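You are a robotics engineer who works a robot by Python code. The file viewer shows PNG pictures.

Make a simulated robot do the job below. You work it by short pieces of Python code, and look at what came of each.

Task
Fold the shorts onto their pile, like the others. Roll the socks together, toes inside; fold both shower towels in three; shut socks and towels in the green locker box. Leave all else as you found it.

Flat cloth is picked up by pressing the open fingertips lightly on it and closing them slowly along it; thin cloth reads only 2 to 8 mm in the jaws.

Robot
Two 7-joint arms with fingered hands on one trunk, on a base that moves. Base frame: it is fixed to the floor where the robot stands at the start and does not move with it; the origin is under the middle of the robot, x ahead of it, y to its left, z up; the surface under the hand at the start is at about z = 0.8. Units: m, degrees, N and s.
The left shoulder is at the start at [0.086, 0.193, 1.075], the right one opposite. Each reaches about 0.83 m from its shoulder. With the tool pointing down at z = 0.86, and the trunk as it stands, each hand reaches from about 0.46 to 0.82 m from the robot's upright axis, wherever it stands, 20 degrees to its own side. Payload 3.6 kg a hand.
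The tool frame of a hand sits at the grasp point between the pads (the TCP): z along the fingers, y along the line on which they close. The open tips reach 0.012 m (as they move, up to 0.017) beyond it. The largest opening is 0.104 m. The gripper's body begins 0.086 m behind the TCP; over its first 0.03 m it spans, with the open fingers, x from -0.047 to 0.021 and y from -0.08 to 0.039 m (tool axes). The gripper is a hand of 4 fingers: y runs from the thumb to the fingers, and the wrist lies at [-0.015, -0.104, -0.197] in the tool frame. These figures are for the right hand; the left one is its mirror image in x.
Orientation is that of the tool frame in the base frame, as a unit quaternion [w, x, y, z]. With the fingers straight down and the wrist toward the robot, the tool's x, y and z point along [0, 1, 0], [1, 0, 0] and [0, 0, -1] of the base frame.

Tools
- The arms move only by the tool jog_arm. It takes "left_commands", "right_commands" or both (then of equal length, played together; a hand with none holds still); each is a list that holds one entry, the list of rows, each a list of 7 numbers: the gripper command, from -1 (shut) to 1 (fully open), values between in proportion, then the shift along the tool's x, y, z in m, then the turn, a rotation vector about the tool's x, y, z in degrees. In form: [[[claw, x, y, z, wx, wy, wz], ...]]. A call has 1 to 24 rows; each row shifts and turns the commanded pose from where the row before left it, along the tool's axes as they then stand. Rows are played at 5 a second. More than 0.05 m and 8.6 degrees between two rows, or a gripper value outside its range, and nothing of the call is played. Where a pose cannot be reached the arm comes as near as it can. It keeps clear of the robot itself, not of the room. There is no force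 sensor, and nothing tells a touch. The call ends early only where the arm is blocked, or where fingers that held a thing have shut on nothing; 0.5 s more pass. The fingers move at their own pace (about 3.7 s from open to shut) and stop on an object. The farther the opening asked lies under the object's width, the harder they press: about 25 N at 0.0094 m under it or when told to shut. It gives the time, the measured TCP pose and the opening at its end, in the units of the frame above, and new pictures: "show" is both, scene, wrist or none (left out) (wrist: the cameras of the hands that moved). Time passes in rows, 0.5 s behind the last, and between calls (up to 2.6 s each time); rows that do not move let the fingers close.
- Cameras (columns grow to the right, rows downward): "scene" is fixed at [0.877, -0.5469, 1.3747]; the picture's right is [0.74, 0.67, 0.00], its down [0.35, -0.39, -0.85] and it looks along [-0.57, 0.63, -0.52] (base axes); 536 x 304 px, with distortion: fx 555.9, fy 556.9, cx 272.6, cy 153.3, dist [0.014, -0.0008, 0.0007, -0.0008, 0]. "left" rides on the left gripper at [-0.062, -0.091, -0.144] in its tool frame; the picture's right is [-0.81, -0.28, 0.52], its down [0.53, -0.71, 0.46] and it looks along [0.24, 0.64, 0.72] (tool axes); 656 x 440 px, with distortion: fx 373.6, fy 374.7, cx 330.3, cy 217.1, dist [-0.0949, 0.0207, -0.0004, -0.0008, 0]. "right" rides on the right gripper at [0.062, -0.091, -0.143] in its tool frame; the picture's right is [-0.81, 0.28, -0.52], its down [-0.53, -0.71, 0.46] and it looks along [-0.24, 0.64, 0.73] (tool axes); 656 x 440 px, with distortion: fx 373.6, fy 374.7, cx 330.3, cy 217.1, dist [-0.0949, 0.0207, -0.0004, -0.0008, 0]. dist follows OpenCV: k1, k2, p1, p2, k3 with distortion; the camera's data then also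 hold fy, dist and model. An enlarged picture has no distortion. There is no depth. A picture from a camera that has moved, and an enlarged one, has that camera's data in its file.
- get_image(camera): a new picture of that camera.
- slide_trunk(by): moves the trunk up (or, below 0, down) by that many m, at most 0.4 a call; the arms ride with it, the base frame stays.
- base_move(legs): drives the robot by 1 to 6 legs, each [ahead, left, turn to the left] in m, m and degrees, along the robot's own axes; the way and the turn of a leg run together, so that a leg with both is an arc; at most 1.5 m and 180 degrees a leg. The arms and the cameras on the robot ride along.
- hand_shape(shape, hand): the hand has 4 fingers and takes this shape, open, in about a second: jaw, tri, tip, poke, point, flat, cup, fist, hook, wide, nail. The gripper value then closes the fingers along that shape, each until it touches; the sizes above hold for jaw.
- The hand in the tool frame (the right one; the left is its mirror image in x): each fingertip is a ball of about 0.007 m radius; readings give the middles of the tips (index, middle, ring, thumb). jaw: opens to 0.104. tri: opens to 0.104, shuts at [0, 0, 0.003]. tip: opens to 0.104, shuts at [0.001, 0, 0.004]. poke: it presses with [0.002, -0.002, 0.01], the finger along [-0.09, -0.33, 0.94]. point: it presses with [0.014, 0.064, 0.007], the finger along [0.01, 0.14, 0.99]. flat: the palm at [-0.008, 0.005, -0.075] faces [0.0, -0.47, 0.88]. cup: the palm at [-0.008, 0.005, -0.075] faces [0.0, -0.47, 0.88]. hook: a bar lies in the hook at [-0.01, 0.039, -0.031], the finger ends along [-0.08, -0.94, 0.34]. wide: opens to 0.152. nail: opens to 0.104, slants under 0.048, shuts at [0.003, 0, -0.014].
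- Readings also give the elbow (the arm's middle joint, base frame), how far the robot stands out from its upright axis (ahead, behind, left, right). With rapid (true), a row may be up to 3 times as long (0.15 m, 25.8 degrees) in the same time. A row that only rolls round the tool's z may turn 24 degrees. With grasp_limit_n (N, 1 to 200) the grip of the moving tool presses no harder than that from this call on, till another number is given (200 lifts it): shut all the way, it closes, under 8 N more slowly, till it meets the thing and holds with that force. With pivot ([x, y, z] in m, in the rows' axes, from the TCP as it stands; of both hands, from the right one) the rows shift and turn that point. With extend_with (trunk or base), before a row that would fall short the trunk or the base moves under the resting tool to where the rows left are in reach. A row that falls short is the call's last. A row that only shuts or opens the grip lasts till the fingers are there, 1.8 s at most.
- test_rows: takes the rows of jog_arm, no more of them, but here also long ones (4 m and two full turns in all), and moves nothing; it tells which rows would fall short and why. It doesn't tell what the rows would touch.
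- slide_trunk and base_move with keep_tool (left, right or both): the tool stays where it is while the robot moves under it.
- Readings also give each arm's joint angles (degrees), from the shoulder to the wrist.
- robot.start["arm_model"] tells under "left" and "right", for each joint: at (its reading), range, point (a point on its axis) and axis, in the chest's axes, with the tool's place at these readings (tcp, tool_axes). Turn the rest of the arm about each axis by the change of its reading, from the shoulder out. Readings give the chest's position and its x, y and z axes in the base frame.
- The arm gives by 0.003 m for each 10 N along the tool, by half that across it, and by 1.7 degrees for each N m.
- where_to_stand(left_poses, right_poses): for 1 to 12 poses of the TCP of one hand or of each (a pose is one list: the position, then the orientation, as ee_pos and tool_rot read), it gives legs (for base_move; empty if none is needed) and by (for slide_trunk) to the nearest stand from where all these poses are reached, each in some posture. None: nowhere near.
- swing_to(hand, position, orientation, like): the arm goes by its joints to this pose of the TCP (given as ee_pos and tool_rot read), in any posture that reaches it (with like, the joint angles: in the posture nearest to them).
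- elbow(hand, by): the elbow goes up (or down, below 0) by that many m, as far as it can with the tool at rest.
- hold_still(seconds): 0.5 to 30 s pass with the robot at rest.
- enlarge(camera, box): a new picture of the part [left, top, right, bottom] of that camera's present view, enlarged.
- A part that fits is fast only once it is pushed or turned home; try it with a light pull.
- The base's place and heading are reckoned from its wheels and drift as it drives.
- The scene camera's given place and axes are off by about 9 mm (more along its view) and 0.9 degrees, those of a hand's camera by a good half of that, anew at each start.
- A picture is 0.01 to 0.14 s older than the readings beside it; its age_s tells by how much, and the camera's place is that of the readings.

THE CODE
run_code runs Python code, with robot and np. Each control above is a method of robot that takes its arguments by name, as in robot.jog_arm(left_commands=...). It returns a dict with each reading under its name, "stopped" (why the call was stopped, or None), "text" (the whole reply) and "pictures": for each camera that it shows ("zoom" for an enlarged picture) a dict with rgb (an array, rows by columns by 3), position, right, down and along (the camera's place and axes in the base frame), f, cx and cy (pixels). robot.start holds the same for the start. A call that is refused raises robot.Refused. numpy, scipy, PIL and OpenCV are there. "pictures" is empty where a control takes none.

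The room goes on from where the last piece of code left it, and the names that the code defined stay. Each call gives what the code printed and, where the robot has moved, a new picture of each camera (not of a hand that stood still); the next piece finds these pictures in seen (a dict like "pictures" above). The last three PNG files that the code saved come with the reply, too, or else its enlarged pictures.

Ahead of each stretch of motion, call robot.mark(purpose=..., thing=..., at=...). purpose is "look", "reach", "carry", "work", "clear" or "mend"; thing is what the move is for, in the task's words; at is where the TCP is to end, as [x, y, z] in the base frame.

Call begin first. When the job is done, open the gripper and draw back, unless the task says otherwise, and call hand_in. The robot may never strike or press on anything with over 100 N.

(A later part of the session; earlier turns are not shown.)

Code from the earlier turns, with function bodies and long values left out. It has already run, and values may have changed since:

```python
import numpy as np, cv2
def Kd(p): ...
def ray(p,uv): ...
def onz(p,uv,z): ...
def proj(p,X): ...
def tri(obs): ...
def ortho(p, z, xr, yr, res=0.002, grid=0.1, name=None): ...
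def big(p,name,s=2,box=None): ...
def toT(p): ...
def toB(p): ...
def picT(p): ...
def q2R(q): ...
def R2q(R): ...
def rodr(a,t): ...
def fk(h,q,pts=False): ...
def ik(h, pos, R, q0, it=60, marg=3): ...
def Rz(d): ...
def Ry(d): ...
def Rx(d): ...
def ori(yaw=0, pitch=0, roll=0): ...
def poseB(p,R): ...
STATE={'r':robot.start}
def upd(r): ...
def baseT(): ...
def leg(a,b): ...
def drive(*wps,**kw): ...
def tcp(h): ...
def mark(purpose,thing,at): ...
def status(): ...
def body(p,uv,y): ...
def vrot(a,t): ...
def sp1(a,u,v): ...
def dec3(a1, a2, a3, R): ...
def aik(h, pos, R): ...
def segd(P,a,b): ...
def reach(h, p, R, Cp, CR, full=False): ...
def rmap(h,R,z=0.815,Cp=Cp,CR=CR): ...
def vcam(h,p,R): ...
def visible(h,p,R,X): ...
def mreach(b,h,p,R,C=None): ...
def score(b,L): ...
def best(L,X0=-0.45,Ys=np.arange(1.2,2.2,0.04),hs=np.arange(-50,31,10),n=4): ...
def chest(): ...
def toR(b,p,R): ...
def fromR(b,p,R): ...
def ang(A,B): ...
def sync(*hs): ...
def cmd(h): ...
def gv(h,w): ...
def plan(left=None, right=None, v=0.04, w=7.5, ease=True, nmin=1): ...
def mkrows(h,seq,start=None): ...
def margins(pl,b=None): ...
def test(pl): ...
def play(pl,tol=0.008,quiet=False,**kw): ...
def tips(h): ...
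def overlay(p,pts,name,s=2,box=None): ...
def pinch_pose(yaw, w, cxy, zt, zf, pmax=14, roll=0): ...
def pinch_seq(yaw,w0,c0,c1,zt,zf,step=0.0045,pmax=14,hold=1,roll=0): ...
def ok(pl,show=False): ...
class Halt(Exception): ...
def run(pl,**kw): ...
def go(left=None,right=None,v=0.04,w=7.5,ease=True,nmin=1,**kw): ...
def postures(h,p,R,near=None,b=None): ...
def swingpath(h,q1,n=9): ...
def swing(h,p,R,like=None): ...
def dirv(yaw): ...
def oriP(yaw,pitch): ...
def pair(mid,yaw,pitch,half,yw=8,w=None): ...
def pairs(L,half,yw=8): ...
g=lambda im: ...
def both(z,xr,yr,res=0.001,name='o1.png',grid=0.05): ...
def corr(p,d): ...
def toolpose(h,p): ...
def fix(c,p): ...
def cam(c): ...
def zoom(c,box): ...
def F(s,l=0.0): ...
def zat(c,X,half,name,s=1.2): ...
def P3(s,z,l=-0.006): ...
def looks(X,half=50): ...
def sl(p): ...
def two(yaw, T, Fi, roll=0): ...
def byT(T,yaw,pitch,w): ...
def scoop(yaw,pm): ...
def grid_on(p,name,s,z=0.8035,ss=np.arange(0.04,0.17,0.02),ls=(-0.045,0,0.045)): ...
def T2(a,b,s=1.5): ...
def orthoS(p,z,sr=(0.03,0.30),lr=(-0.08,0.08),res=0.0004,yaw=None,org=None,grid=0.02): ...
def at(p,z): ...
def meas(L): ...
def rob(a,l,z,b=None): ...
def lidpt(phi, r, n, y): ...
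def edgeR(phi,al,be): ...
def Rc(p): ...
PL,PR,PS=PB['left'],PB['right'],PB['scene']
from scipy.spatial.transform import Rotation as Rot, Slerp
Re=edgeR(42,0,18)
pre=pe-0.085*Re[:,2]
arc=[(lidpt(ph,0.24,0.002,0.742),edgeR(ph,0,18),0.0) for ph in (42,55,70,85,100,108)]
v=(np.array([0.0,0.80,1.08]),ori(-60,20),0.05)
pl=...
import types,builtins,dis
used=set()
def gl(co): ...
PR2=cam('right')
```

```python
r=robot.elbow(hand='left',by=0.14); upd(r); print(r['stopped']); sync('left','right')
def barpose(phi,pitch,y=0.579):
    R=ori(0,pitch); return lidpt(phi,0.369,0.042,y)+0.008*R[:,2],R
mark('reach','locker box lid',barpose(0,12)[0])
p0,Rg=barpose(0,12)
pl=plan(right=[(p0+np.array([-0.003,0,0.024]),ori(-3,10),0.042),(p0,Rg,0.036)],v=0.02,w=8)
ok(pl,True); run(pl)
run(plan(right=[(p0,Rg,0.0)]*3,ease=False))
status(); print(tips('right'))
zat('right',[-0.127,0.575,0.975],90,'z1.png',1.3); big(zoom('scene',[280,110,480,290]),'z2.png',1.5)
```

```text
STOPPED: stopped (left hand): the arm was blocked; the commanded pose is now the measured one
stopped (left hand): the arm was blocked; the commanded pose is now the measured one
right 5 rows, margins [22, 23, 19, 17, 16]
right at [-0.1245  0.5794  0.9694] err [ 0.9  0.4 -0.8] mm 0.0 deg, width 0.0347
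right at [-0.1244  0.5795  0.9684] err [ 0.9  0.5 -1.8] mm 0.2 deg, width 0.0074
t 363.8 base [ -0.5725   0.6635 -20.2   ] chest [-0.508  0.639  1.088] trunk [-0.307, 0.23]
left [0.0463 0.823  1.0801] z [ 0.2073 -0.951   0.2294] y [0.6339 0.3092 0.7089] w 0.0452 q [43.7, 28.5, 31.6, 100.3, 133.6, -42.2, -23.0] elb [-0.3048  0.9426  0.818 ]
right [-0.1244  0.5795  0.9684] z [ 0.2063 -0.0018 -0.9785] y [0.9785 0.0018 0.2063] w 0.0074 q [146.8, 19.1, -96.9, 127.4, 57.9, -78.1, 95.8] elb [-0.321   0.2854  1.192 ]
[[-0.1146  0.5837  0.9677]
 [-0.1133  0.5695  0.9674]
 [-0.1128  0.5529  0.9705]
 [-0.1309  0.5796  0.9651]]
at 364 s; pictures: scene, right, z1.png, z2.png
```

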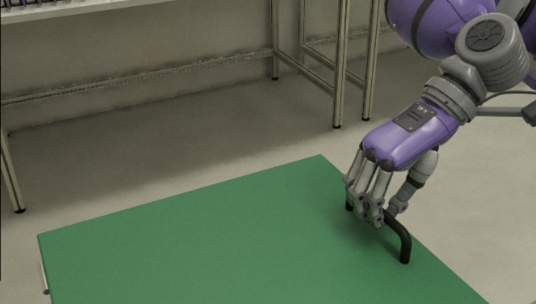

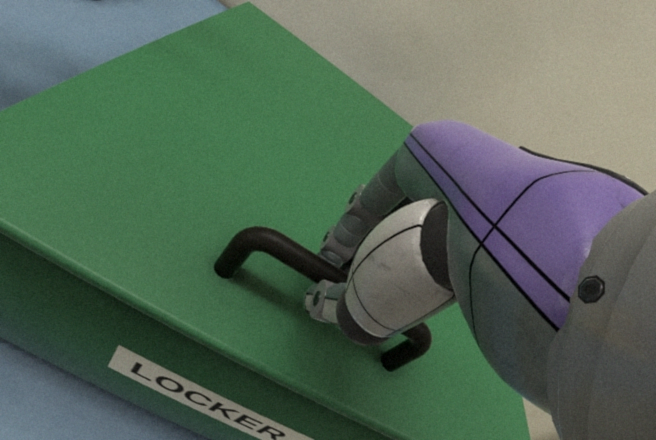

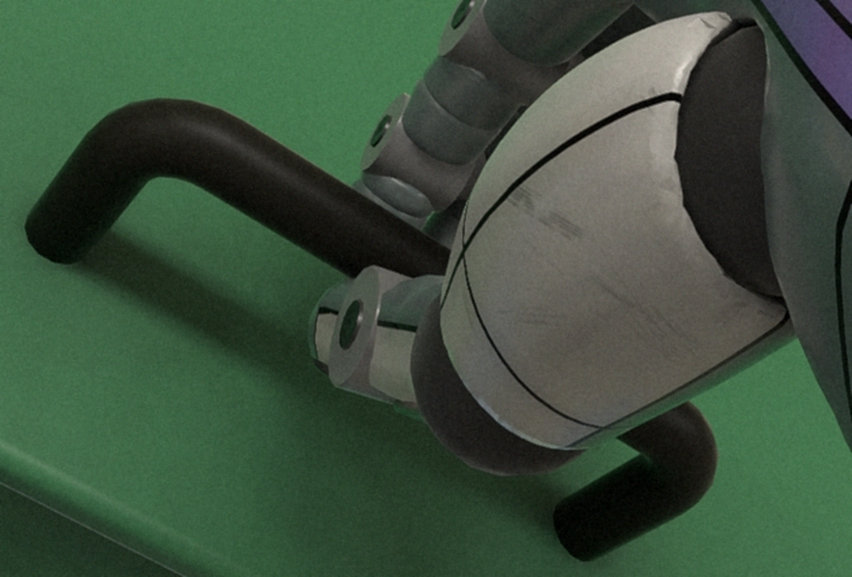

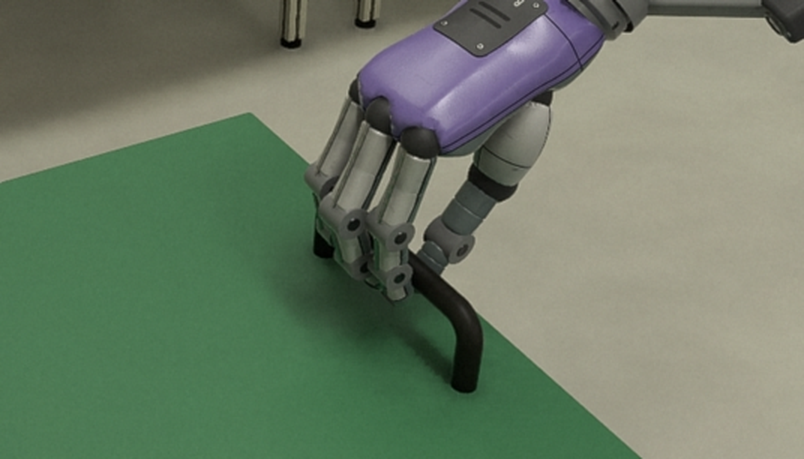

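```python
sync('left')
PH=48
Re=edgeR(PH,0,18); pe=lidpt(PH,0.265,0.002,0.742); pre=pe-0.085*Re[:,2]
print([round(mreach(baseT(),'right',*barpose(ph,pt),chest())) for ph,pt in ((20,12),(35,10),(48,8),(48,3))])
mark('work','locker box lid',barpose(PH,8)[0])
pl=plan(left=[(pre,Re,0.045)],right=[barpose(ph,12)+(0.0,) for ph in (2,5,8)],v=0.012,w=6)
ok(pl,True); run(pl); status()
```

```text
[23, 22, 15, 10]
Traceback (most recent call last):
  File "code171", line 6, in <module>
    pl=plan(left=[(pre,Re,0.045)],right=[barpose(ph,12)+(0.0,) for ph in (2,5,8)],v=0.012,w=6)
AssertionError
at 364 s; pictures: none, as the robot has not moved
```

```python
pA,RA=cmd('left')[:2]
sl_=Slerp([0,1],Rot.from_matrix([RA,Re]))
lw=[(pA+(pre-pA)*t,sl_(t).as_matrix(),0.045) for t in (1/3,2/3,1)]
pl=plan(left=lw,right=[barpose(ph,12)+(0.0,) for ph in (2,5,8)],v=0.012,w=6)
ok(pl,True); run(pl); status()
```

```text
left 6 rows, margins [42, 41, 40, 39, 38, 37]
right 6 rows, margins [16, 17, 18, 19, 20, 21]
left at [0.0469 0.8243 1.117 ] err [0.2 1.5 0.3] mm 0.4 deg, width 0.0452
right at [-0.114   0.5796  1.0206] err [ 1.9  0.6 -0.5] mm 0.5 deg, width 0.007
t 366.0 base [ -0.5724   0.6636 -20.2   ] chest [-0.5067  0.6393  1.0879] trunk [-0.307, 0.23]
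left [0.0469 0.8243 1.117 ] z [ 0.2271 -0.9522  0.2043] y [0.7038 0.3055 0.6414] w 0.0452 q [40.6, 37.7, 29.7, 106.3, 130.6, -31.3, -9.4] elb [-0.3066  0.9856  0.843 ]
right [-0.114   0.5796  1.0206] z [ 0.2002 -0.0009 -0.9798] y [0.9798 0.0017 0.2002] w 0.007 q [151.2, 19.8, -91.7, 122.0, 66.9, -78.0, 88.5] elb [-0.333   0.2864  1.215 ]
at 366 s; pictures: scene, right, left
```

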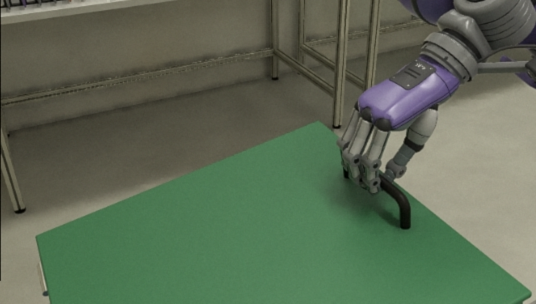

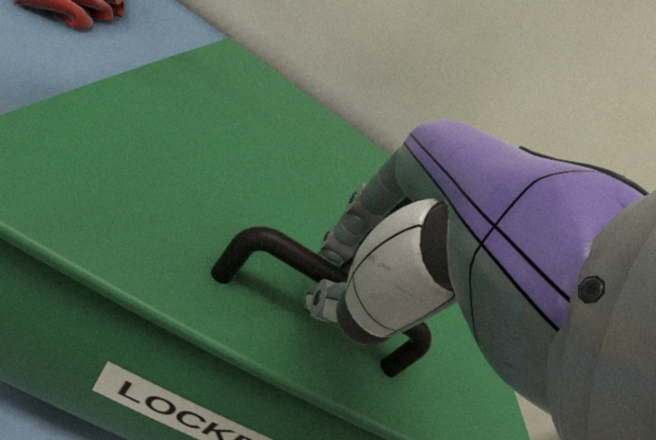

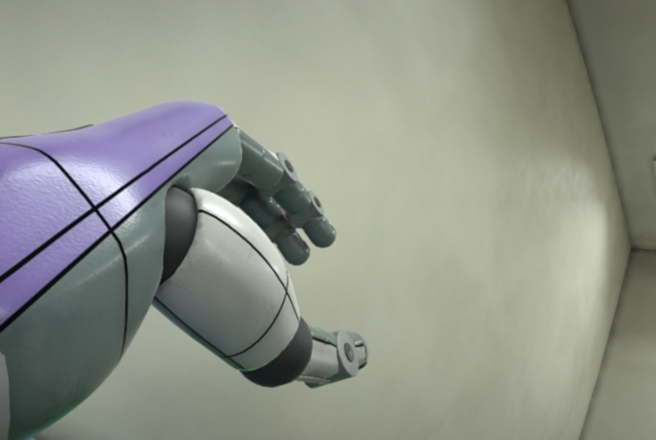

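```python
pl=plan(right=[barpose(ph,pt)+(0.0,) for ph,pt in ((16,12),(24,11),(32,10),(40,9),(48,8))],v=0.025,w=6)
ok(pl,True); run(pl); status()
big(cam('left'),'z1.png',1.4)
```

```text
right 12 rows, margins [22, 25, 25, 23, 23, 22, 21, 21, 20, 19, 17, 15]
right at [0.0319 0.5801 1.2319] err [4.5 1.1 1.5] mm 0.6 deg, width 0.0066
t 368.9 base [ -0.5724   0.6636 -20.2   ] chest [-0.5058  0.6391  1.0876] trunk [-0.307, 0.23]
left [0.048  0.824  1.1162] z [ 0.2262 -0.9525  0.2037] y [0.7057 0.3044 0.6398] w 0.0452 q [40.6, 37.7, 29.6, 106.3, 130.6, -31.3, -9.5] elb [-0.3056  0.9859  0.843 ]
right [0.0319 0.5801 1.2319] z [ 0.1296  0.0007 -0.9916] y [0.9916 0.0026 0.1296] w 0.0066 q [159.9, -7.4, -77.4, 42.1, 84.8, -83.4, 33.2] elb [-0.3063  0.4323  1.261 ]
at 369 s; pictures: scene, right, z1.png
```

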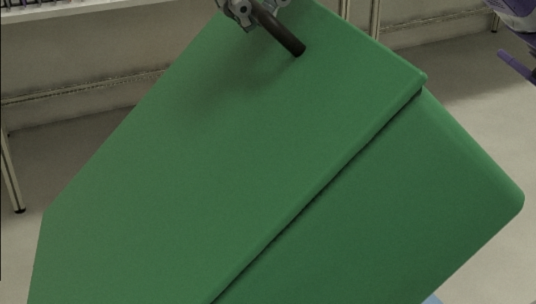

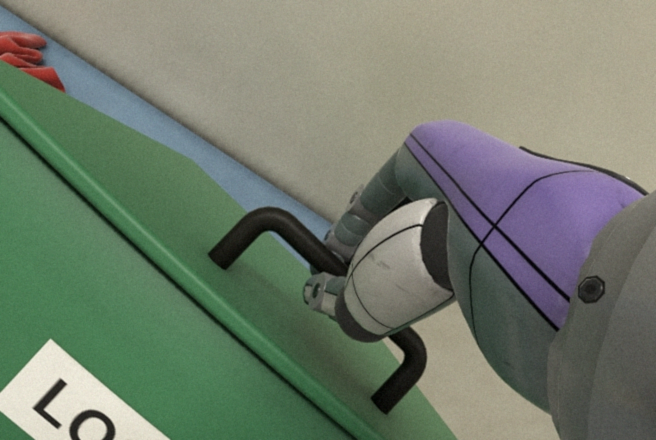

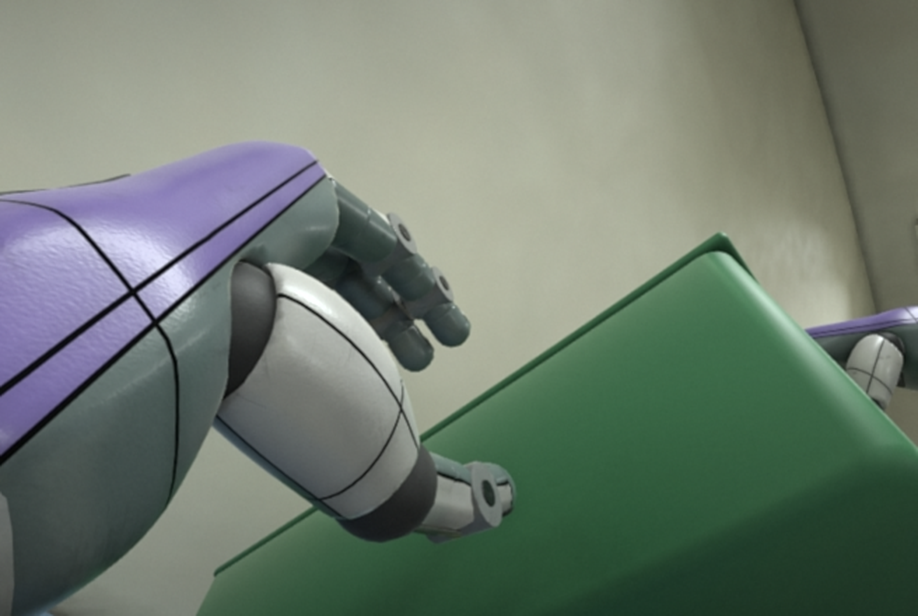

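```python
QL,QR,QS=cam('left'),cam('right'),cam('scene')
def onY(p,uv,y):
    o=np.array(p['position']); d=ray(p,uv)
    d=d[1] if isinstance(d,tuple) else d
    return o+d*(y-o[1])/d[1]
a=onY(QL,np.array((725,235))/1.4,0.759); b=onY(QL,np.array((215,574))/1.4,0.759)
print(a,b,np.linalg.norm(a-b),np.degrees(np.arctan2(a[2]-b[2],b[0]-a[0])))
print('front-left corner L+S',tri([(QL,np.array((725,235))/1.4),(QS,(427,77))]))
print('scene',onY(QS,(427,77),0.759),onY(QS,(524,197),0.748),onY(QS,(214,302),0.759))
print('right: feet',onY(QR,(218,261),0.6254),onY(QR,(381,406),0.515),'bar',onY(QR,(300,238),0.595))
print('right: rear corners',onY(QR,(192,160),0.382),onY(QR,(0,61),0.759))
big(QS,'a.png',2); big(QL,'b.png',1.5)
print(tips('right'))
```

```text
[0.0224 0.759  1.2563] [0.2341 0.759  0.9868] 0.3426724539162942 51.85758614084965
front-left corner L+S (array([0.0006, 0.785 , 1.2375]), [0.009050100854407557, 0.009050100854407328])
scene [-0.0334  0.759   1.2269] [-0.188   0.748   1.0711] [0.1253 0.759  1.0978]
right: feet [0.0864 0.6254 1.1207] [0.0027 0.515  1.2011] bar [0.0715 0.595  1.2077]
right: rear corners [-1.3369  0.382   2.6456] [0.0409 0.759  1.2318]
[[0.0435 0.5839 1.2308]
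 [0.0402 0.5698 1.2297]
 [0.0403 0.5526 1.2337]
 [0.0285 0.5835 1.2323]]
at 369 s; pictures: a.png, b.png
```

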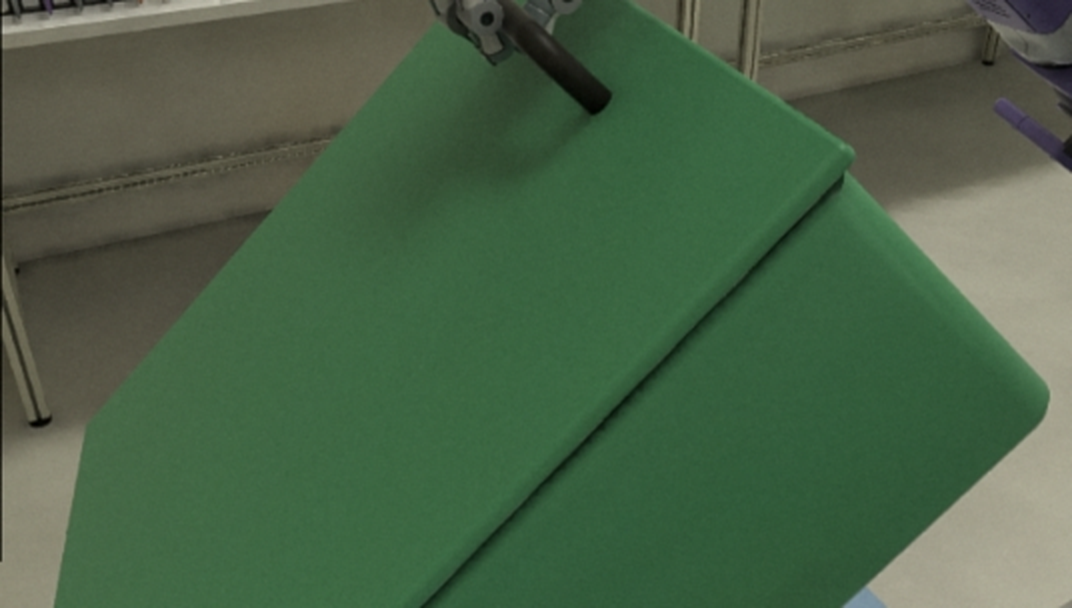

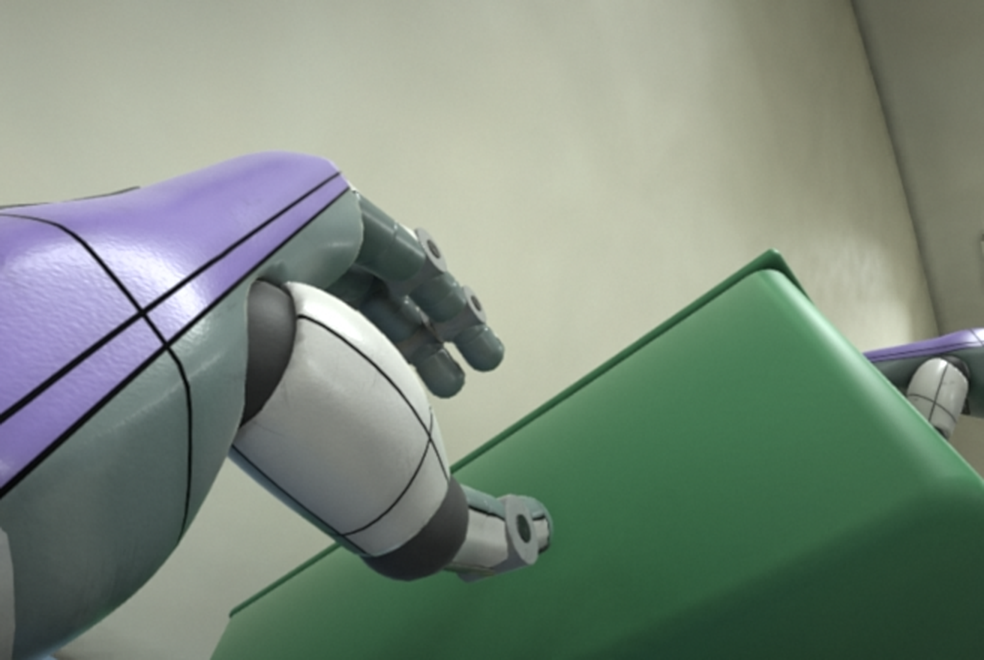

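```python
from scipy.optimize import least_squares
BOX={'FL':(-0.165,0.759,0.942),'FR':(-0.165,0.382,0.942),'BL':(0.236,0.759,0.942),'BR':(0.236,0.382,0.942),'fL':(-0.1274,0.6254,0.942),'fR':(-0.1278,0.515,0.942),'bar':(-0.127,0.579,0.978)}
BOX={k:np.array(v_) for k,v_ in BOX.items()}
def shifted(p,x):
    q=dict(p); Rm_=Rot.from_rotvec(x[3:]).as_matrix()
    q['position']=np.array(p['position'])+x[:3]
    for k in ('right','down','along'): q[k]=Rm_@np.array(p[k])
    return q
obsS=[('FR',(321,155)),('BR',(38,235)),('fR',(350,209)),('fL',(404.5,261.5))]
fs=least_squares(lambda x:np.r_[np.concatenate([proj(shifted(PS,x),BOX[k])-uv for k,uv in obsS]),x[:3]/0.02,x[3:]/0.02],np.zeros(6))
print(np.round(fs.x,4),np.round(fs.fun,1)); XS=fs.x
def boxfit(obs,bar=None,x0=None):
    def tf(x,P_): return Rot.from_rotvec(x[3:]).apply(P_-BOX['bar'])+x[:3]
    def f(x):
        e=[proj(p,tf(x,BOX[k]))-np.array(uv) for p,k,uv in obs]
        if bar is not None: e.append((x[:3]-bar)/np.array([0.003,0.005,0.003]))
        return np.concatenate(e)
    s=least_squares(f,x0 if x0 is not None else np.r_[BOX['bar'],0,0,0]); return s,tf
QS2=shifted(QS,XS)
obs=[(QL,'FL',(775/1.5,250/1.5)),(QL,'BL',(230/1.5,614/1.5)),(QR,'fL',(218,261)),(QR,'fR',(381,406)),(QS2,'FL',(427,75)),(QS2,'BR',(44,213)),(QS2,'fL',(301,52))]
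s,tf=boxfit(obs,np.array([0.031,0.58,1.24]),np.r_[0.031,0.58,1.24,0,0.8,0])
print(np.round(s.x,4),np.round(s.fun,1), np.round(Rot.from_rotvec(s.x[3:]).as_euler('YXZ',degrees=True),1),np.round(Rot.from_rotvec(s.x[3:]).as_euler('ZXY',degrees=True),1))
for nm,P_ in (('rear bottom L',(0.228,0.75,0.8015)),('rear bottom R',(0.228,0.39,0.8015)),('front bottom L',(-0.157,0.75,0.8015)),('front bottom R',(-0.157,0.39,0.8015)),('FL',BOX['FL']),('BL',BOX['BL']),('BR',BOX['BR'])):
    print(nm,np.round(tf(s.x,np.array(P_)),3))
print(proj(QR,tf(s.x,BOX['BL'])),proj(QR,tf(s.x,BOX['BR'])))
```

```text
[ 0.0067 -0.0265 -0.0011 -0.0094 -0.0039  0.0115] [-0.1 -0.1  0.1 -0.   0.   0.3 -0.1 -0.2  0.3 -1.3 -0.1 -0.5 -0.2  0.6]
[ 0.034   0.5809  1.2424  0.1171  0.7765 -0.1681] [ 2.2 -3.3  0.9  1.3 -4.   1.4  1.4 -0.3 -4.5 -0.  -1.9  0.5 -0.7  0.9
  1.   0.2  0.8] [44.1  9.6 -6.3] [-11.2   2.5  44.9]
rear bottom L [0.195 0.74  0.875]
rear bottom R [0.125 0.387 0.859]
front bottom L [-0.075  0.781  1.146]
front bottom R [-0.145  0.428  1.13 ]
FL [0.018 0.767 1.251]
BL [0.299 0.724 0.969]
BR [0.226 0.355 0.953]
[185.2215 164.2189] [377.4406 336.1569]
at 369 s; pictures: none, as the robot has not moved
```

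```python
def bar_at(th,Xe): a=np.radians(26.4+th); return np.array([Xe-0.396*np.cos(a),0.579,0.8015+0.396*np.sin(a)])
def grip_at(b,yaw,pitch): R=ori(yaw,pitch); return b+0.0098*R[:,2],R,0.0
sync('right')
mark('mend','locker box',[-0.125,0.579,0.968])
wp=[grip_at(np.array([0.040,0.579,1.21]),6,9),grip_at(bar_at(45,0.170),10,10),grip_at(bar_at(37,0.168),10,11),grip_at(bar_at(29,0.168),10,12),grip_at(bar_at(22,0.172),10,12)]
pl=plan(right=wp,v=0.015,w=4); ok(pl,True); run(pl); status()
QL,QR,QS=cam('left'),cam('right'),cam('scene')
big(QS,'a.png',2); big(QL,'b.png',1.5)
```

```text
right 16 rows, margins [15, 17, 19, 21, 23, 24, 27, 28, 29, 28, 28, 29, 28, 28, 29, 30]
right at [-0.0938  0.5831  1.0921] err [-4.9  3.7  4.1] mm 2.1 deg, width 0.0066
t 372.5 base [ -0.5724   0.6637 -20.2   ] chest [-0.5091  0.6402  1.0881] trunk [-0.307, 0.23]
left [0.0446 0.8252 1.1178] z [ 0.2269 -0.9523  0.204 ] y [0.7021 0.3051 0.6434] w 0.0452 q [40.6, 37.6, 29.6, 106.2, 130.6, -31.4, -9.5] elb [-0.3066  0.9856  0.843 ]
right [-0.0938  0.5831  1.0921] z [ 0.2402  0.0314 -0.9702] y [0.9555 0.1689 0.242 ] w 0.0066 q [150.8, 22.0, -82.7, 113.0, 73.2, -74.1, 68.3] elb [-0.341  0.276  1.216]
at 373 s; pictures: scene, right, a.png, b.png
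```

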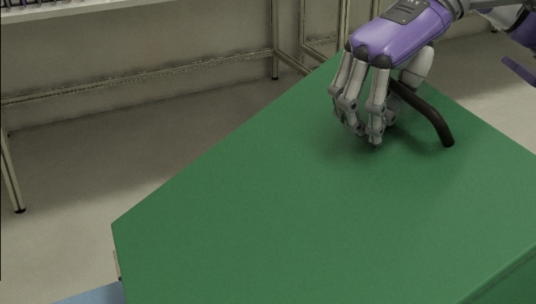

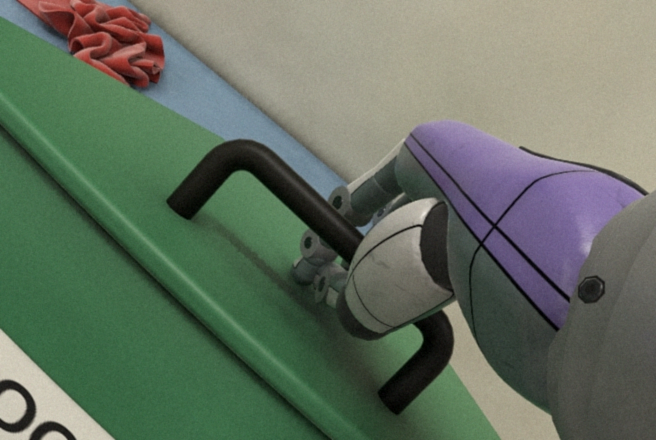

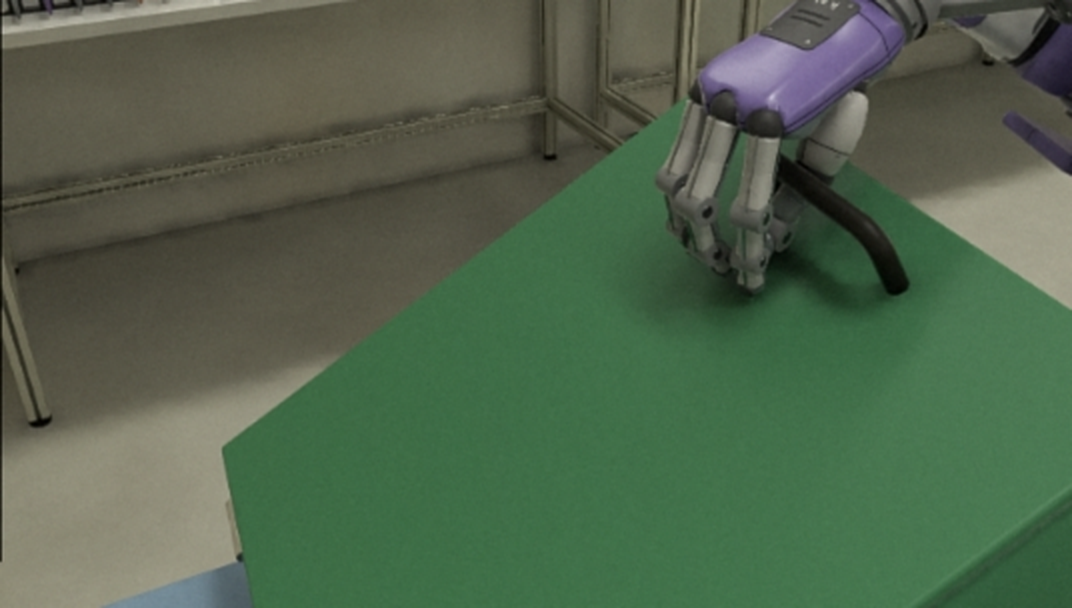

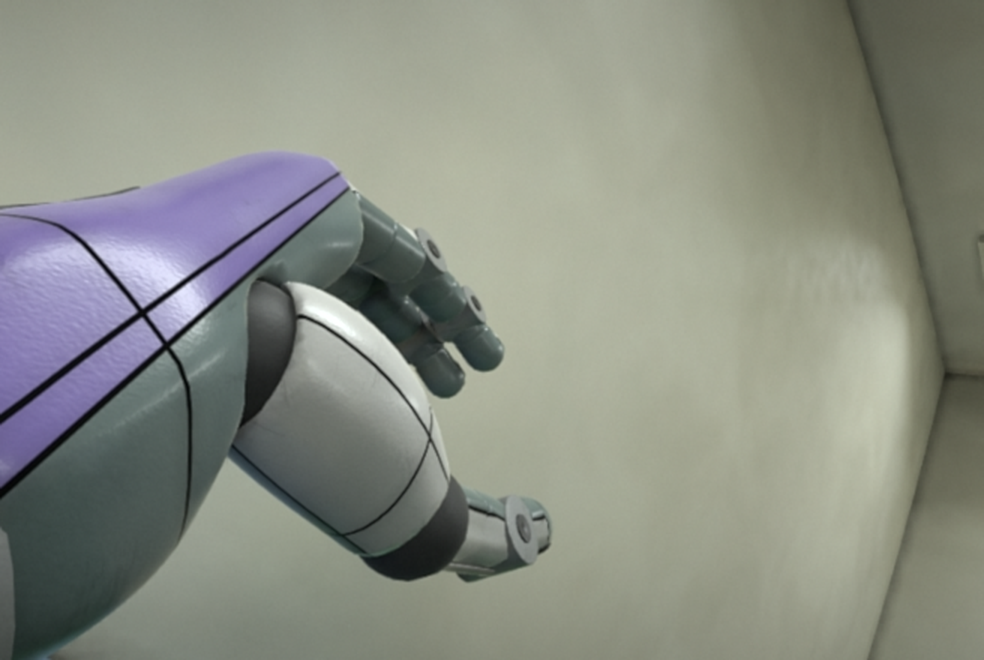

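```python
QS2=shifted(QS,XS)
obs=[(QR,'fL',(180,209)),(QR,'fR',(391,407)),(QS2,'BR',(111.5,224)),(QS2,'fL',(448.5,143.5))]
def boxfit2(obs,lines,x0):
    def tf(x,P_): return Rot.from_rotvec(x[3:]).apply(P_-BOX['bar'])+x[:3]
    def f(x):
        e=[proj(p,tf(x,BOX[k]))-np.array(uv) for p,k,uv in obs]
        for p,k1,k2,uv in lines:
            A_,B_=tf(x,BOX[k1]),tf(x,BOX[k2]); o=np.array(p['position']); n=np.cross(A_-o,B_-o); n/=np.linalg.norm(n)
            d=ray(p,uv); d=d[1] if isinstance(d,tuple) else d
            e.append([n@d/np.linalg.norm(d)*400])
        return np.concatenate(e)
    s=least_squares(f,x0); return s,tf
lines=[(QS2,'BR','FR',(340,51)),(QS2,'FR','FL',(535,154)),(QS2,'FL','BL',(535,243)),(QS2,'FL','BL',(458,302)),(QS2,'BR','BL',(125,302)),(QR,'BR','BL',(0,18)),(QR,'BR','BL',(222,138))]
s,tf=boxfit2(obs,lines,np.r_[-0.1,0.58,1.12,0,0.5,0])
def boxrep(s,tf):
    print(np.round(s.x,4),np.round(s.fun,1),'yaw,roll,tilt',np.round(Rot.from_rotvec(s.x[3:]).as_euler('ZXY',degrees=True),1))
    for nm,P_ in (('rear bottom L',(0.228,0.75,0.8015)),('rear bottom R',(0.228,0.39,0.8015)),('front bottom L',(-0.157,0.75,0.8015)),('front bottom R',(-0.157,0.39,0.8015))):
        print(nm,np.round(tf(s.x,np.array(P_)),3))
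boxrep(s,tf); print(tips('right')); print(cmd('right')[0])
```

```text
[-0.1172  0.6061  1.1395 -0.036   0.5744 -0.0934] [ -7.8   7.6   8.4  -7.5  -2.2  -1.7  -1.3   1.3   6.7  -3.3   3.5   3.7
   3.  -23.9  17.6] yaw,roll,tilt [-4.5 -3.4 32.8]
rear bottom L [0.097 0.74  0.789]
rear bottom R [0.069 0.382 0.811]
front bottom L [-0.225  0.778  0.997]
front bottom R [-0.253  0.42   1.019]
[[-0.0877  0.5922  1.0894]
 [-0.084   0.574   1.0909]
 [-0.0809  0.5583  1.0944]
 [-0.0971  0.5836  1.0924]]
[-0.0889  0.5794  1.088 ]
at 373 s; pictures: none, as the robot has not moved
```

```python
lines=[(QS2,'BR','FR',(340,51)),(QS2,'FR','FL',(535,154)),(QS2,'FL','BL',(535,243)),(QS2,'FL','BL',(458,302)),(QS2,'BR','BL',(125,302)),(QR,'FL','BL',(0,18)),(QR,'FL','BL',(200,127)),(QR,'BR','BL',(500,438))]
s,tf=boxfit2(obs,lines,np.r_[-0.1,0.58,1.12,0,0.5,0]); boxrep(s,tf)
print(proj(QR,tf(s.x,BOX['BL'])))
```

```text
[-0.1164  0.6029  1.1383  0.0496  0.5714 -0.1237] [  0.    0.   -3.3   2.3   7.    5.4  -3.9   0.1  -1.6  -2.1  -2.9  -3.1
   4.4   5.8  -4.4 -14.6] yaw,roll,tilt [-7.5  0.7 32.8]
rear bottom L [0.107 0.75  0.8  ]
rear bottom R [0.06  0.393 0.795]
front bottom L [-0.214  0.79   1.008]
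front bottom R [-0.261  0.433  1.004]
[220.027  144.5432]
at 373 s; pictures: none, as the robot has not moved
```

```python
def grip2(b,yaw,pitch,y=0.579,d=0.014):
    R=ori(yaw,pitch); q=b+d*R[:,2]; q[1]=y; return q,R,0.0
sync('right')
wp=[(np.array([-0.125,0.581,1.104]),ori(9,9),0.0),grip2(bar_at(26,0.087),8,5),grip2(bar_at(19,0.095),7,2),grip2(bar_at(13,0.125),6,1,0.575),grip2(bar_at(8,0.165),6,2,0.57)]
for w_ in wp: print(np.round(w_[0],3))
pl=plan(right=wp,v=0.012,w=4); ok(pl,True)
```

```text
[-0.125  0.581  1.104]
[-0.153  0.579  1.101]
[-0.183  0.579  1.069]
[-0.181  0.575  1.039]
[-0.161  0.57   1.011]
right 16 rows, margins [29, 27, 25, 24, 23, 22, 22, 23, 22, 21, 20, 19, 18, 18, 18, 18]
at 373 s; pictures: scene
```

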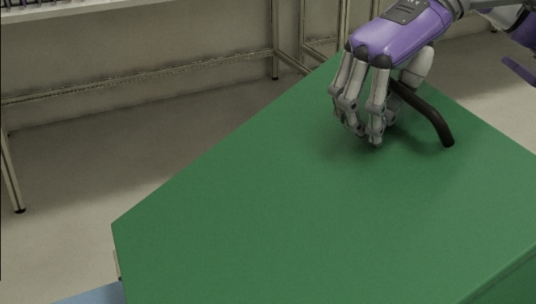

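```python
run(plan(right=wp[:4],v=0.012,w=4)); status(); print(tips('right'))
QR,QS=cam('right'),cam('scene'); big(QS,'a.png',2); big(QR,'b.png',1.5)
```

```text
STOPPED: stopped in row 13 (right hand): the arm was blocked; the commanded pose is now the measured one
right at [-0.1744  0.5691  1.061 ] err [ 6.3 -5.9 22.1] mm 14.2 deg, width 0.0043
OFF PATH: time_s: 376.4
left_ee_pos: [0.7562, -0.3245, 1.1158]
left_tool_rot: [-0.228, -0.578, 0.255, 0.741]
left_grip_width: 0.0452
left_shape: jaw
left_fingertips: [[-0.0052, 0.0292, 0.0039], [0.0111, 0.0288, 0.0038], [0.0277, 0.0297, -0.0002], [0.0006, -0.0314, 0.003]]
left_joint angles: [40.6, 37.6, 29.6, 106.3, 130.7, -31.3, -9.6]
left_elbow: [1.03, -0.049, 0.842]
right_ee_pos: [0.5944, -0.0307, 1.061]
Traceback (most recent call last):
  File "code180", line 1, in <module>
    run(plan(right=wp[:4],v=0.012,w=4)); status(); print(tips('right'))
    ~~~^^^^^^^^^^^^^^^^^^^^^^^^^^^^^^^^
Halt: off path
at 376 s; pictures: scene, right, left
```

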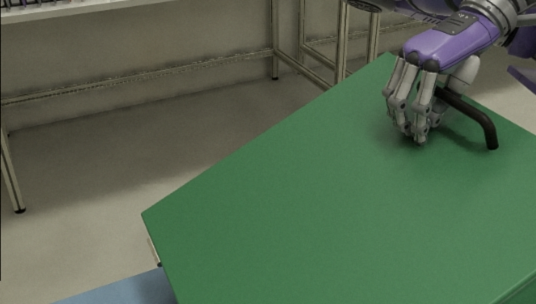

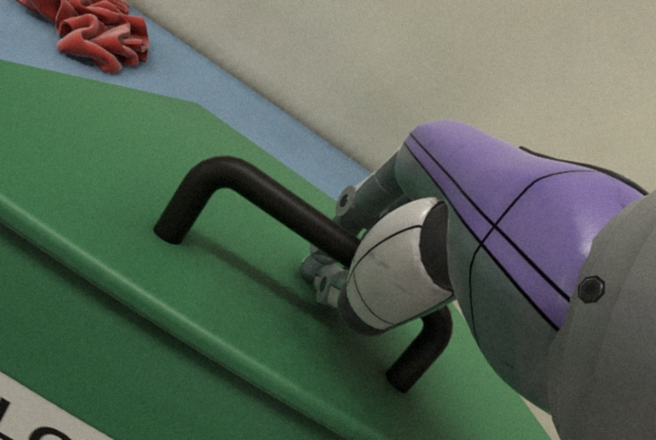

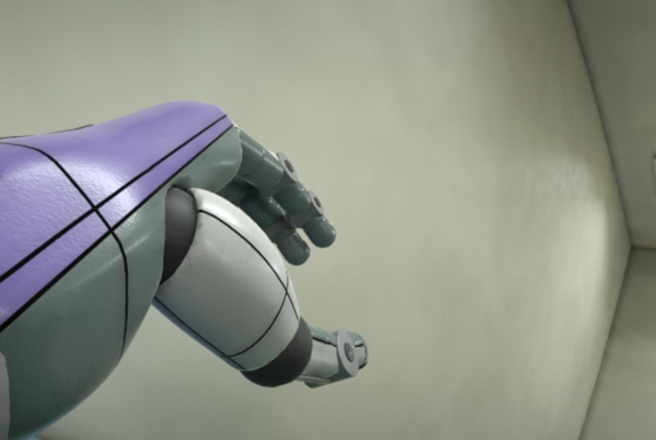

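```python
status(); print(tips('right')); print(STATE.keys())
QR,QS=cam('right'),cam('scene'); QS2=shifted(QS,XS)
obs=[(QR,'fL',(169,235)),(QR,'fR',(399,385)),(QS2,'BR',(141.5,213.5)),(QS2,'fL',(492,146)),(QS2,'FR',(388,52)),(QR,'BL',(196,102))]
lines=[(QS2,'FR','FL',(535,135)),(QS2,'BR','BL',(176,302)),(QR,'FL','BL',(0,60)),(QR,'BR','BL',(556,438))]
s,tf=boxfit2(obs,lines,np.r_[-0.2,0.58,1.1,0,0.4,0]); boxrep(s,tf)
big(QS,'a.png',2)
```

```text
t 376.4 base [ -0.5721   0.6602 -20.2   ] chest [-0.5077  0.637   1.0869] trunk [-0.307, 0.229]
left [0.0463 0.8216 1.1158] z [ 0.2253 -0.9531  0.2019] y [0.7051 0.3025 0.6414] w 0.0452 q [40.6, 37.6, 29.6, 106.3, 130.7, -31.3, -9.6] elb [-0.3062  0.9846  0.842 ]
right [-0.1744  0.5691  1.061 ] z [ 0.2555  0.0477 -0.9656] y [0.9643 0.0593 0.2581] w 0.0043 q [136.1, 23.1, -65.9, 133.6, 65.8, -97.9, 82.8] elb [-0.3216  0.2607  1.15  ]
[[-0.1667  0.579   1.0596]
 [-0.1667  0.5597  1.0607]
 [-0.1718  0.5418  1.0624]
 [-0.1715  0.5707  1.064 ]]
dict_keys(['r'])
[-0.1974  0.59    1.1041  0.0606  0.4648 -0.0612] [  5.3  -3.5  -4.7   9.6  12.6  13.8  -2.    2.7   1.    7.7   3.    9.5
  -1.2   4.7  11.9 -26.6] yaw,roll,tilt [-4.2  2.5 26.7]
rear bottom L [0.053 0.757 0.795]
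rear bottom R [0.027 0.398 0.779]
front bottom L [-0.29   0.774  0.968]
front bottom R [-0.317  0.416  0.952]
at 376 s; pictures: a.png
```

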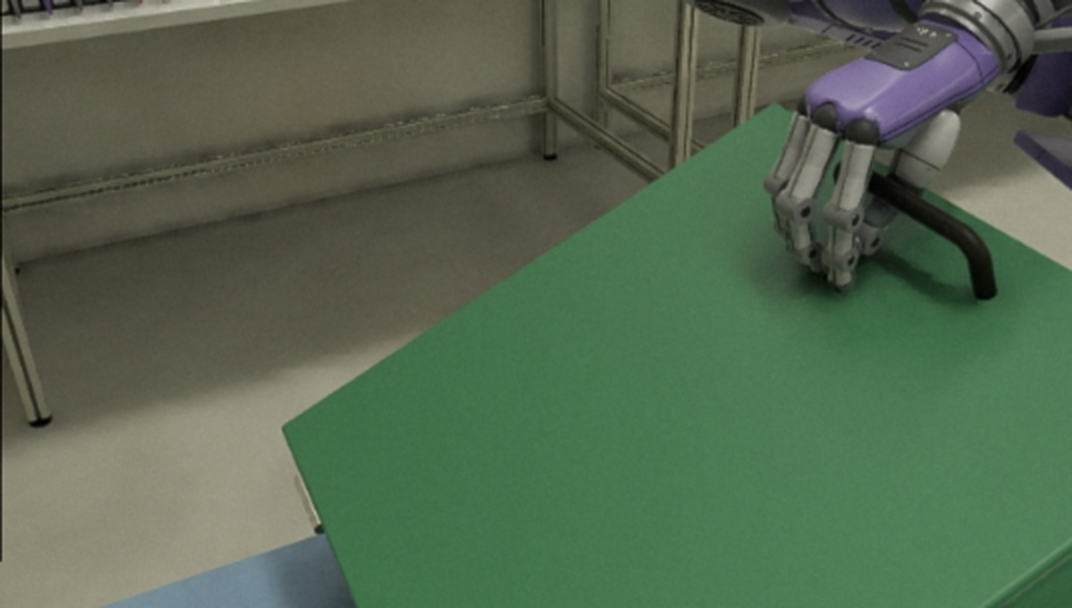

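```python
lines=[(QS2,'FR','FL',(535,135)),(QS2,'BR','BL',(176,302)),(QR,'FL','BL',(0,60)),(QR,'BR','FR',(556,438)),(QR,'BR','BL',(330,198))]
s,tf=boxfit2(obs,lines,np.r_[-0.2,0.58,1.1,0,0.4,0]); boxrep(s,tf)
s,tf=boxfit2([o for o in obs if o[0] is QR],[l for l in lines if l[0] is QR],np.r_[-0.2,0.58,1.1,0,0.4,0]); boxrep(s,tf)
big(zoom('scene',[360,30,510,170]),'a.png',2); big(zoom('right',[140,130,480,400]),'b.png',1.6)
print(STATE['r']['text'][:1800])
```

```text
[-0.1999  0.5934  1.107  -0.0031  0.4162 -0.0331] [-1.8 -0.   2.7  0.2 -0.2  1.7  0.8  3.  -1.9  1.   1.3  1.6 -1.5  2.
  1.4 -0.1 -1.3] yaw,roll,tilt [-1.8 -0.6 23.8]
rear bottom L [0.059 0.753 0.8  ]
rear bottom R [0.047 0.394 0.804]
front bottom L [-0.293  0.766  0.956]
front bottom R [-0.305  0.406  0.96 ]
[-0.1988  0.5931  1.1057 -0.0011  0.416  -0.0275] [-0.7  0.9  1.1 -1.1  0.   1.1  0.6 -1.3 -1. ] yaw,roll,tilt [-1.5 -0.4 23.8]
rear bottom L [0.059 0.755 0.8  ]
rear bottom R [0.049 0.395 0.802]
front bottom L [-0.293  0.766  0.955]
front bottom R [-0.303  0.406  0.958]
time_s: 376.4
left_ee_pos: [0.7562, -0.3245, 1.1158]
left_tool_rot: [-0.228, -0.578, 0.255, 0.741]
left_grip_width: 0.0452
left_shape: jaw
left_fingertips: [[-0.0052, 0.0292, 0.0039], [0.0111, 0.0288, 0.0038], [0.0277, 0.0297, -0.0002], [0.0006, -0.0314, 0.003]]
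left_joint angles: [40.6, 37.6, 29.6, 106.3, 130.7, -31.3, -9.6]
left_elbow: [1.03, -0.049, 0.842]
right_ee_pos: [0.5944, -0.0307, 1.061]
right_tool_rot: [0.131, 0.981, -0.14, -0.003]
right_grip_width: 0.0043
right_shape: jaw
right_fingertips: [[0.0093, 0.0077, 0.0038], [-0.0099, 0.0068, 0.0018], [-0.0273, 0.0013, -0.002], [0.0015, 0.0037, -0.0021]]
right_joint angles: [136.1, 23.1, -65.9, 133.6, 65.8, -97.9, 82.8]
right_elbow: [0.355, 0.213, 1.15]
right joints allow a turn about the tool's z of: [20.0, -230.0]
trunk travel left (down, up): [-0.307, 0.229]
robot x, y, heading: [0.8161, 0.3118, -130.2]
stands out: [0.57, 0.28, 0.53, 0.36]
chest position: [0.7722, 0.2592, 1.0869]
chest axes: [[-0.5349, -0.6335, -0.5591], [0.7633, -0.6461, 0.0019], [-0.3624, -0.4257, 0.8291]]
stopped in row 13 (right hand): the arm was blocked; the commanded pose is now the measured one
at 376 s; pictures: a.png, b.png
```

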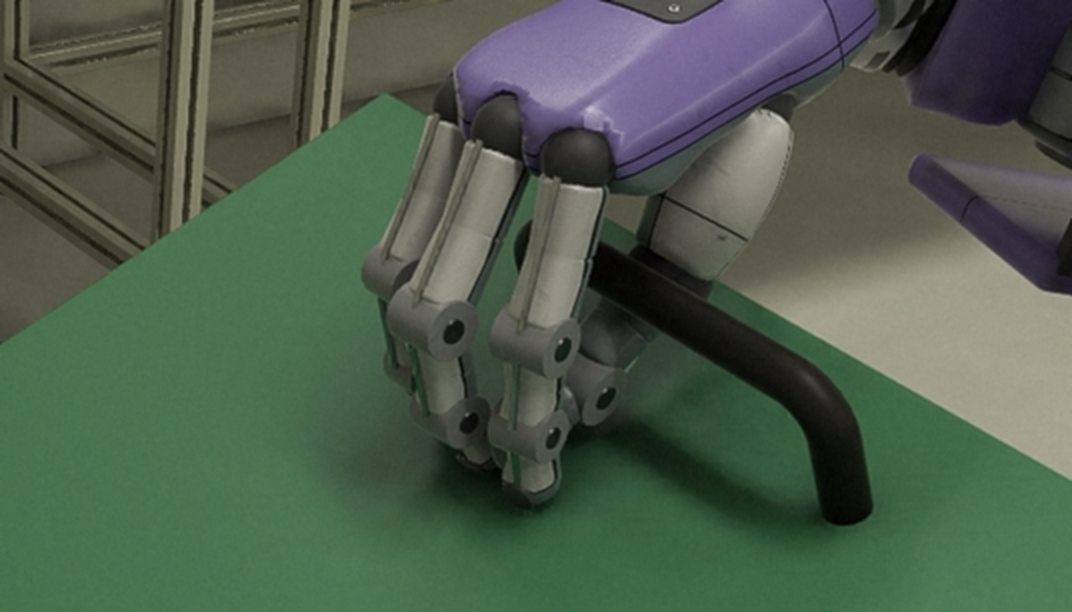

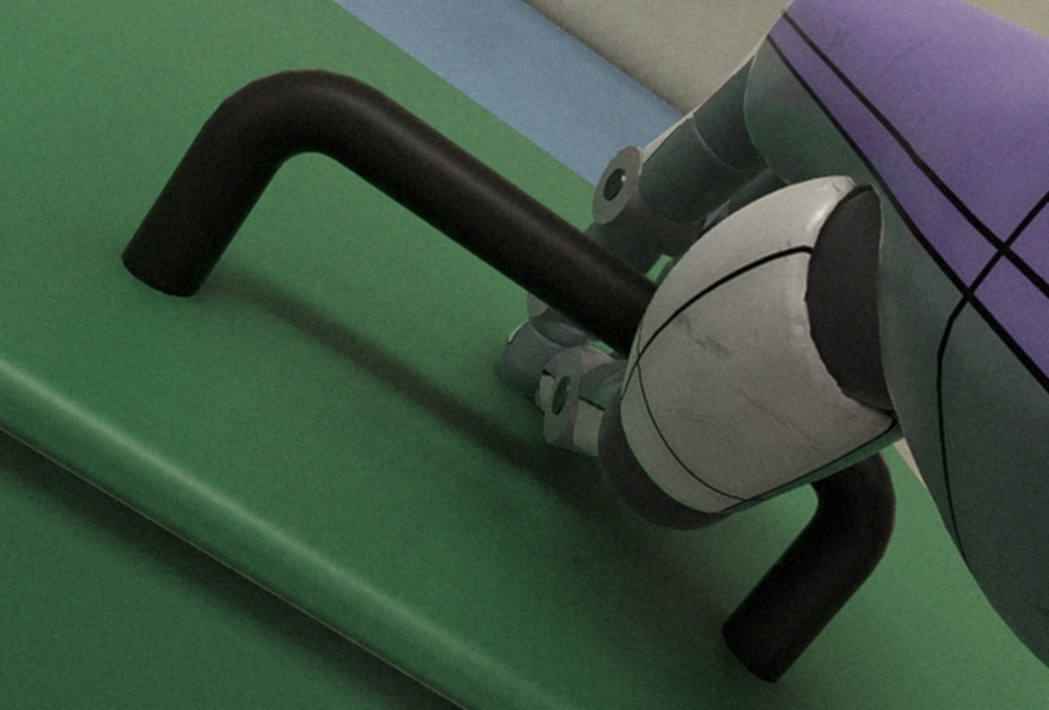

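```python
sync('right')
pc,Rcur=tcp('right')[:2]
barnow=np.array([-0.199,pc[1],1.106]); bt=Rcur.T@(barnow-pc); print(np.round(bt,4))
def co(th,Xe,extra,y):
    a=np.radians(26.4+th); b=np.array([Xe-0.396*np.cos(a),y,0.8015+0.396*np.sin(a)])
    R=Ry(-((23.8-th)+extra))@Rcur
    return b-R@bt,R,0.0
print(np.round(co(23.8,0.054,0,pc[1])[0],4),np.round(pc,4),np.round(Ry(-10)@ori(0,0)-ori(0,10),3))
wp=[co(23.8,0.060,7,pc[1]),co(20,0.11,7,0.567),co(14,0.17,7,0.564),co(8,0.21,6,0.561),co(3,0.226,5,0.559),co(0.3,0.228,4,0.559)]
for w_ in wp: print(np.round(w_[0],3),np.round(w_[1][:,2],2))
pl=plan(right=wp,v=0.012,w=4); ok(pl,True)
```

```text
[ 0.0031 -0.0121 -0.0497]
[-0.1749  0.5691  1.0607] [-0.1744  0.5691  1.061 ] [[0. 0. 0.]
 [0. 0. 0.]
 [0. 0. 0.]]
[-0.164  0.569  1.064] [ 0.37  0.05 -0.93]
[-0.131  0.567  1.049] [ 0.43  0.05 -0.9 ]
[-0.095  0.564  1.022] [ 0.52  0.05 -0.85]
[-0.077  0.561  0.993] [ 0.6   0.05 -0.8 ]
[-0.077  0.559  0.966] [ 0.65  0.05 -0.76]
[-0.083  0.559  0.951] [ 0.67  0.05 -0.74]
right 16 rows, margins [9, 7, 7, 8, 8, 9, 9, 10, 10, 10, 11, 10, 10, 9, 9, 8]
TEST: right hand would fall short: row 2 (row 2: the arm would meet the robot's body; short by 0.006 m and 3.0 degrees; another posture of the arm reaches the last pose; with extend_with the robot looks for a place from which the rows are in reach)
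right fingertips at the last pose, as now bent (base frame): [[0.573, -0.11, 0.945], [0.556, -0.105, 0.947], [0.541, -0.095, 0.947], [0.568, -0.103, 0.948]]
at 376 s; pictures: scene
```

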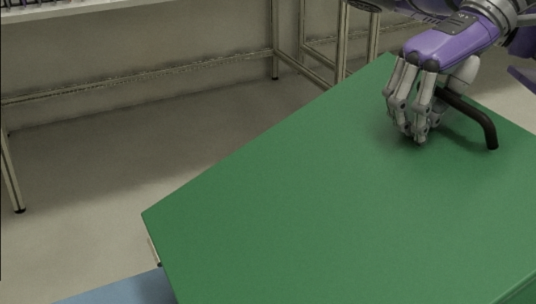

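```python
wp=[co(24,0.085,5,0.568),co(21,0.135,7,0.566),co(15,0.185,7,0.564),co(8,0.218,6,0.561),co(3,0.228,5,0.559),co(0.3,0.230,4,0.559)]
pl=plan(right=wp,v=0.012,w=4); print(ok(pl,True))
```

```text
right 17 rows, margins [11, 11, 12, 13, 14, 15, 15, 15, 15, 15, 14, 13, 12, 11, 10, 9, 9]
True
at 376 s; pictures: scene
```

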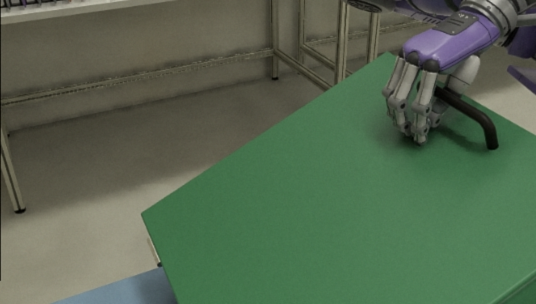

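```python
run(plan(right=wp[:2],v=0.01,w=3)); status(); print(tips('right'))
QR,QS=cam('right'),cam('scene'); big(QS,'a.png',2); big(QR,'b.png',1.5)
```

```text
STOPPED: stopped in row 9 (right hand): the arm was blocked; the commanded pose is now the measured one
right at [-0.127   0.5791  1.0778] err [-25.8  13.1  25. ] mm 3.7 deg, width 0.0008
OFF PATH: time_s: 378.6
left_ee_pos: [0.76, -0.3229, 1.1185]
left_tool_rot: [-0.23, -0.577, 0.255, 0.741]
left_grip_width: 0.0452
left_shape: jaw
left_fingertips: [[-0.0052, 0.0292, 0.0039], [0.0111, 0.0288, 0.0038], [0.0277, 0.0297, -0.0002], [0.0006, -0.0314, 0.003]]
left_joint angles: [40.6, 37.7, 29.7, 106.3, 130.7, -31.3, -9.4]
left_elbow: [1.031, -0.05, 0.843]
right_ee_pos: [0.5876, -0.0787, 1.0778]
r
Traceback (most recent call last):
  File "code185", line 1, in <module>
    run(plan(right=wp[:2],v=0.01,w=3)); status(); print(tips('right'))
    ~~~^^^^^^^^^^^^^^^^^^^^^^^^^^^^^^^
Halt: off path
at 379 s; pictures: scene, right, left
```

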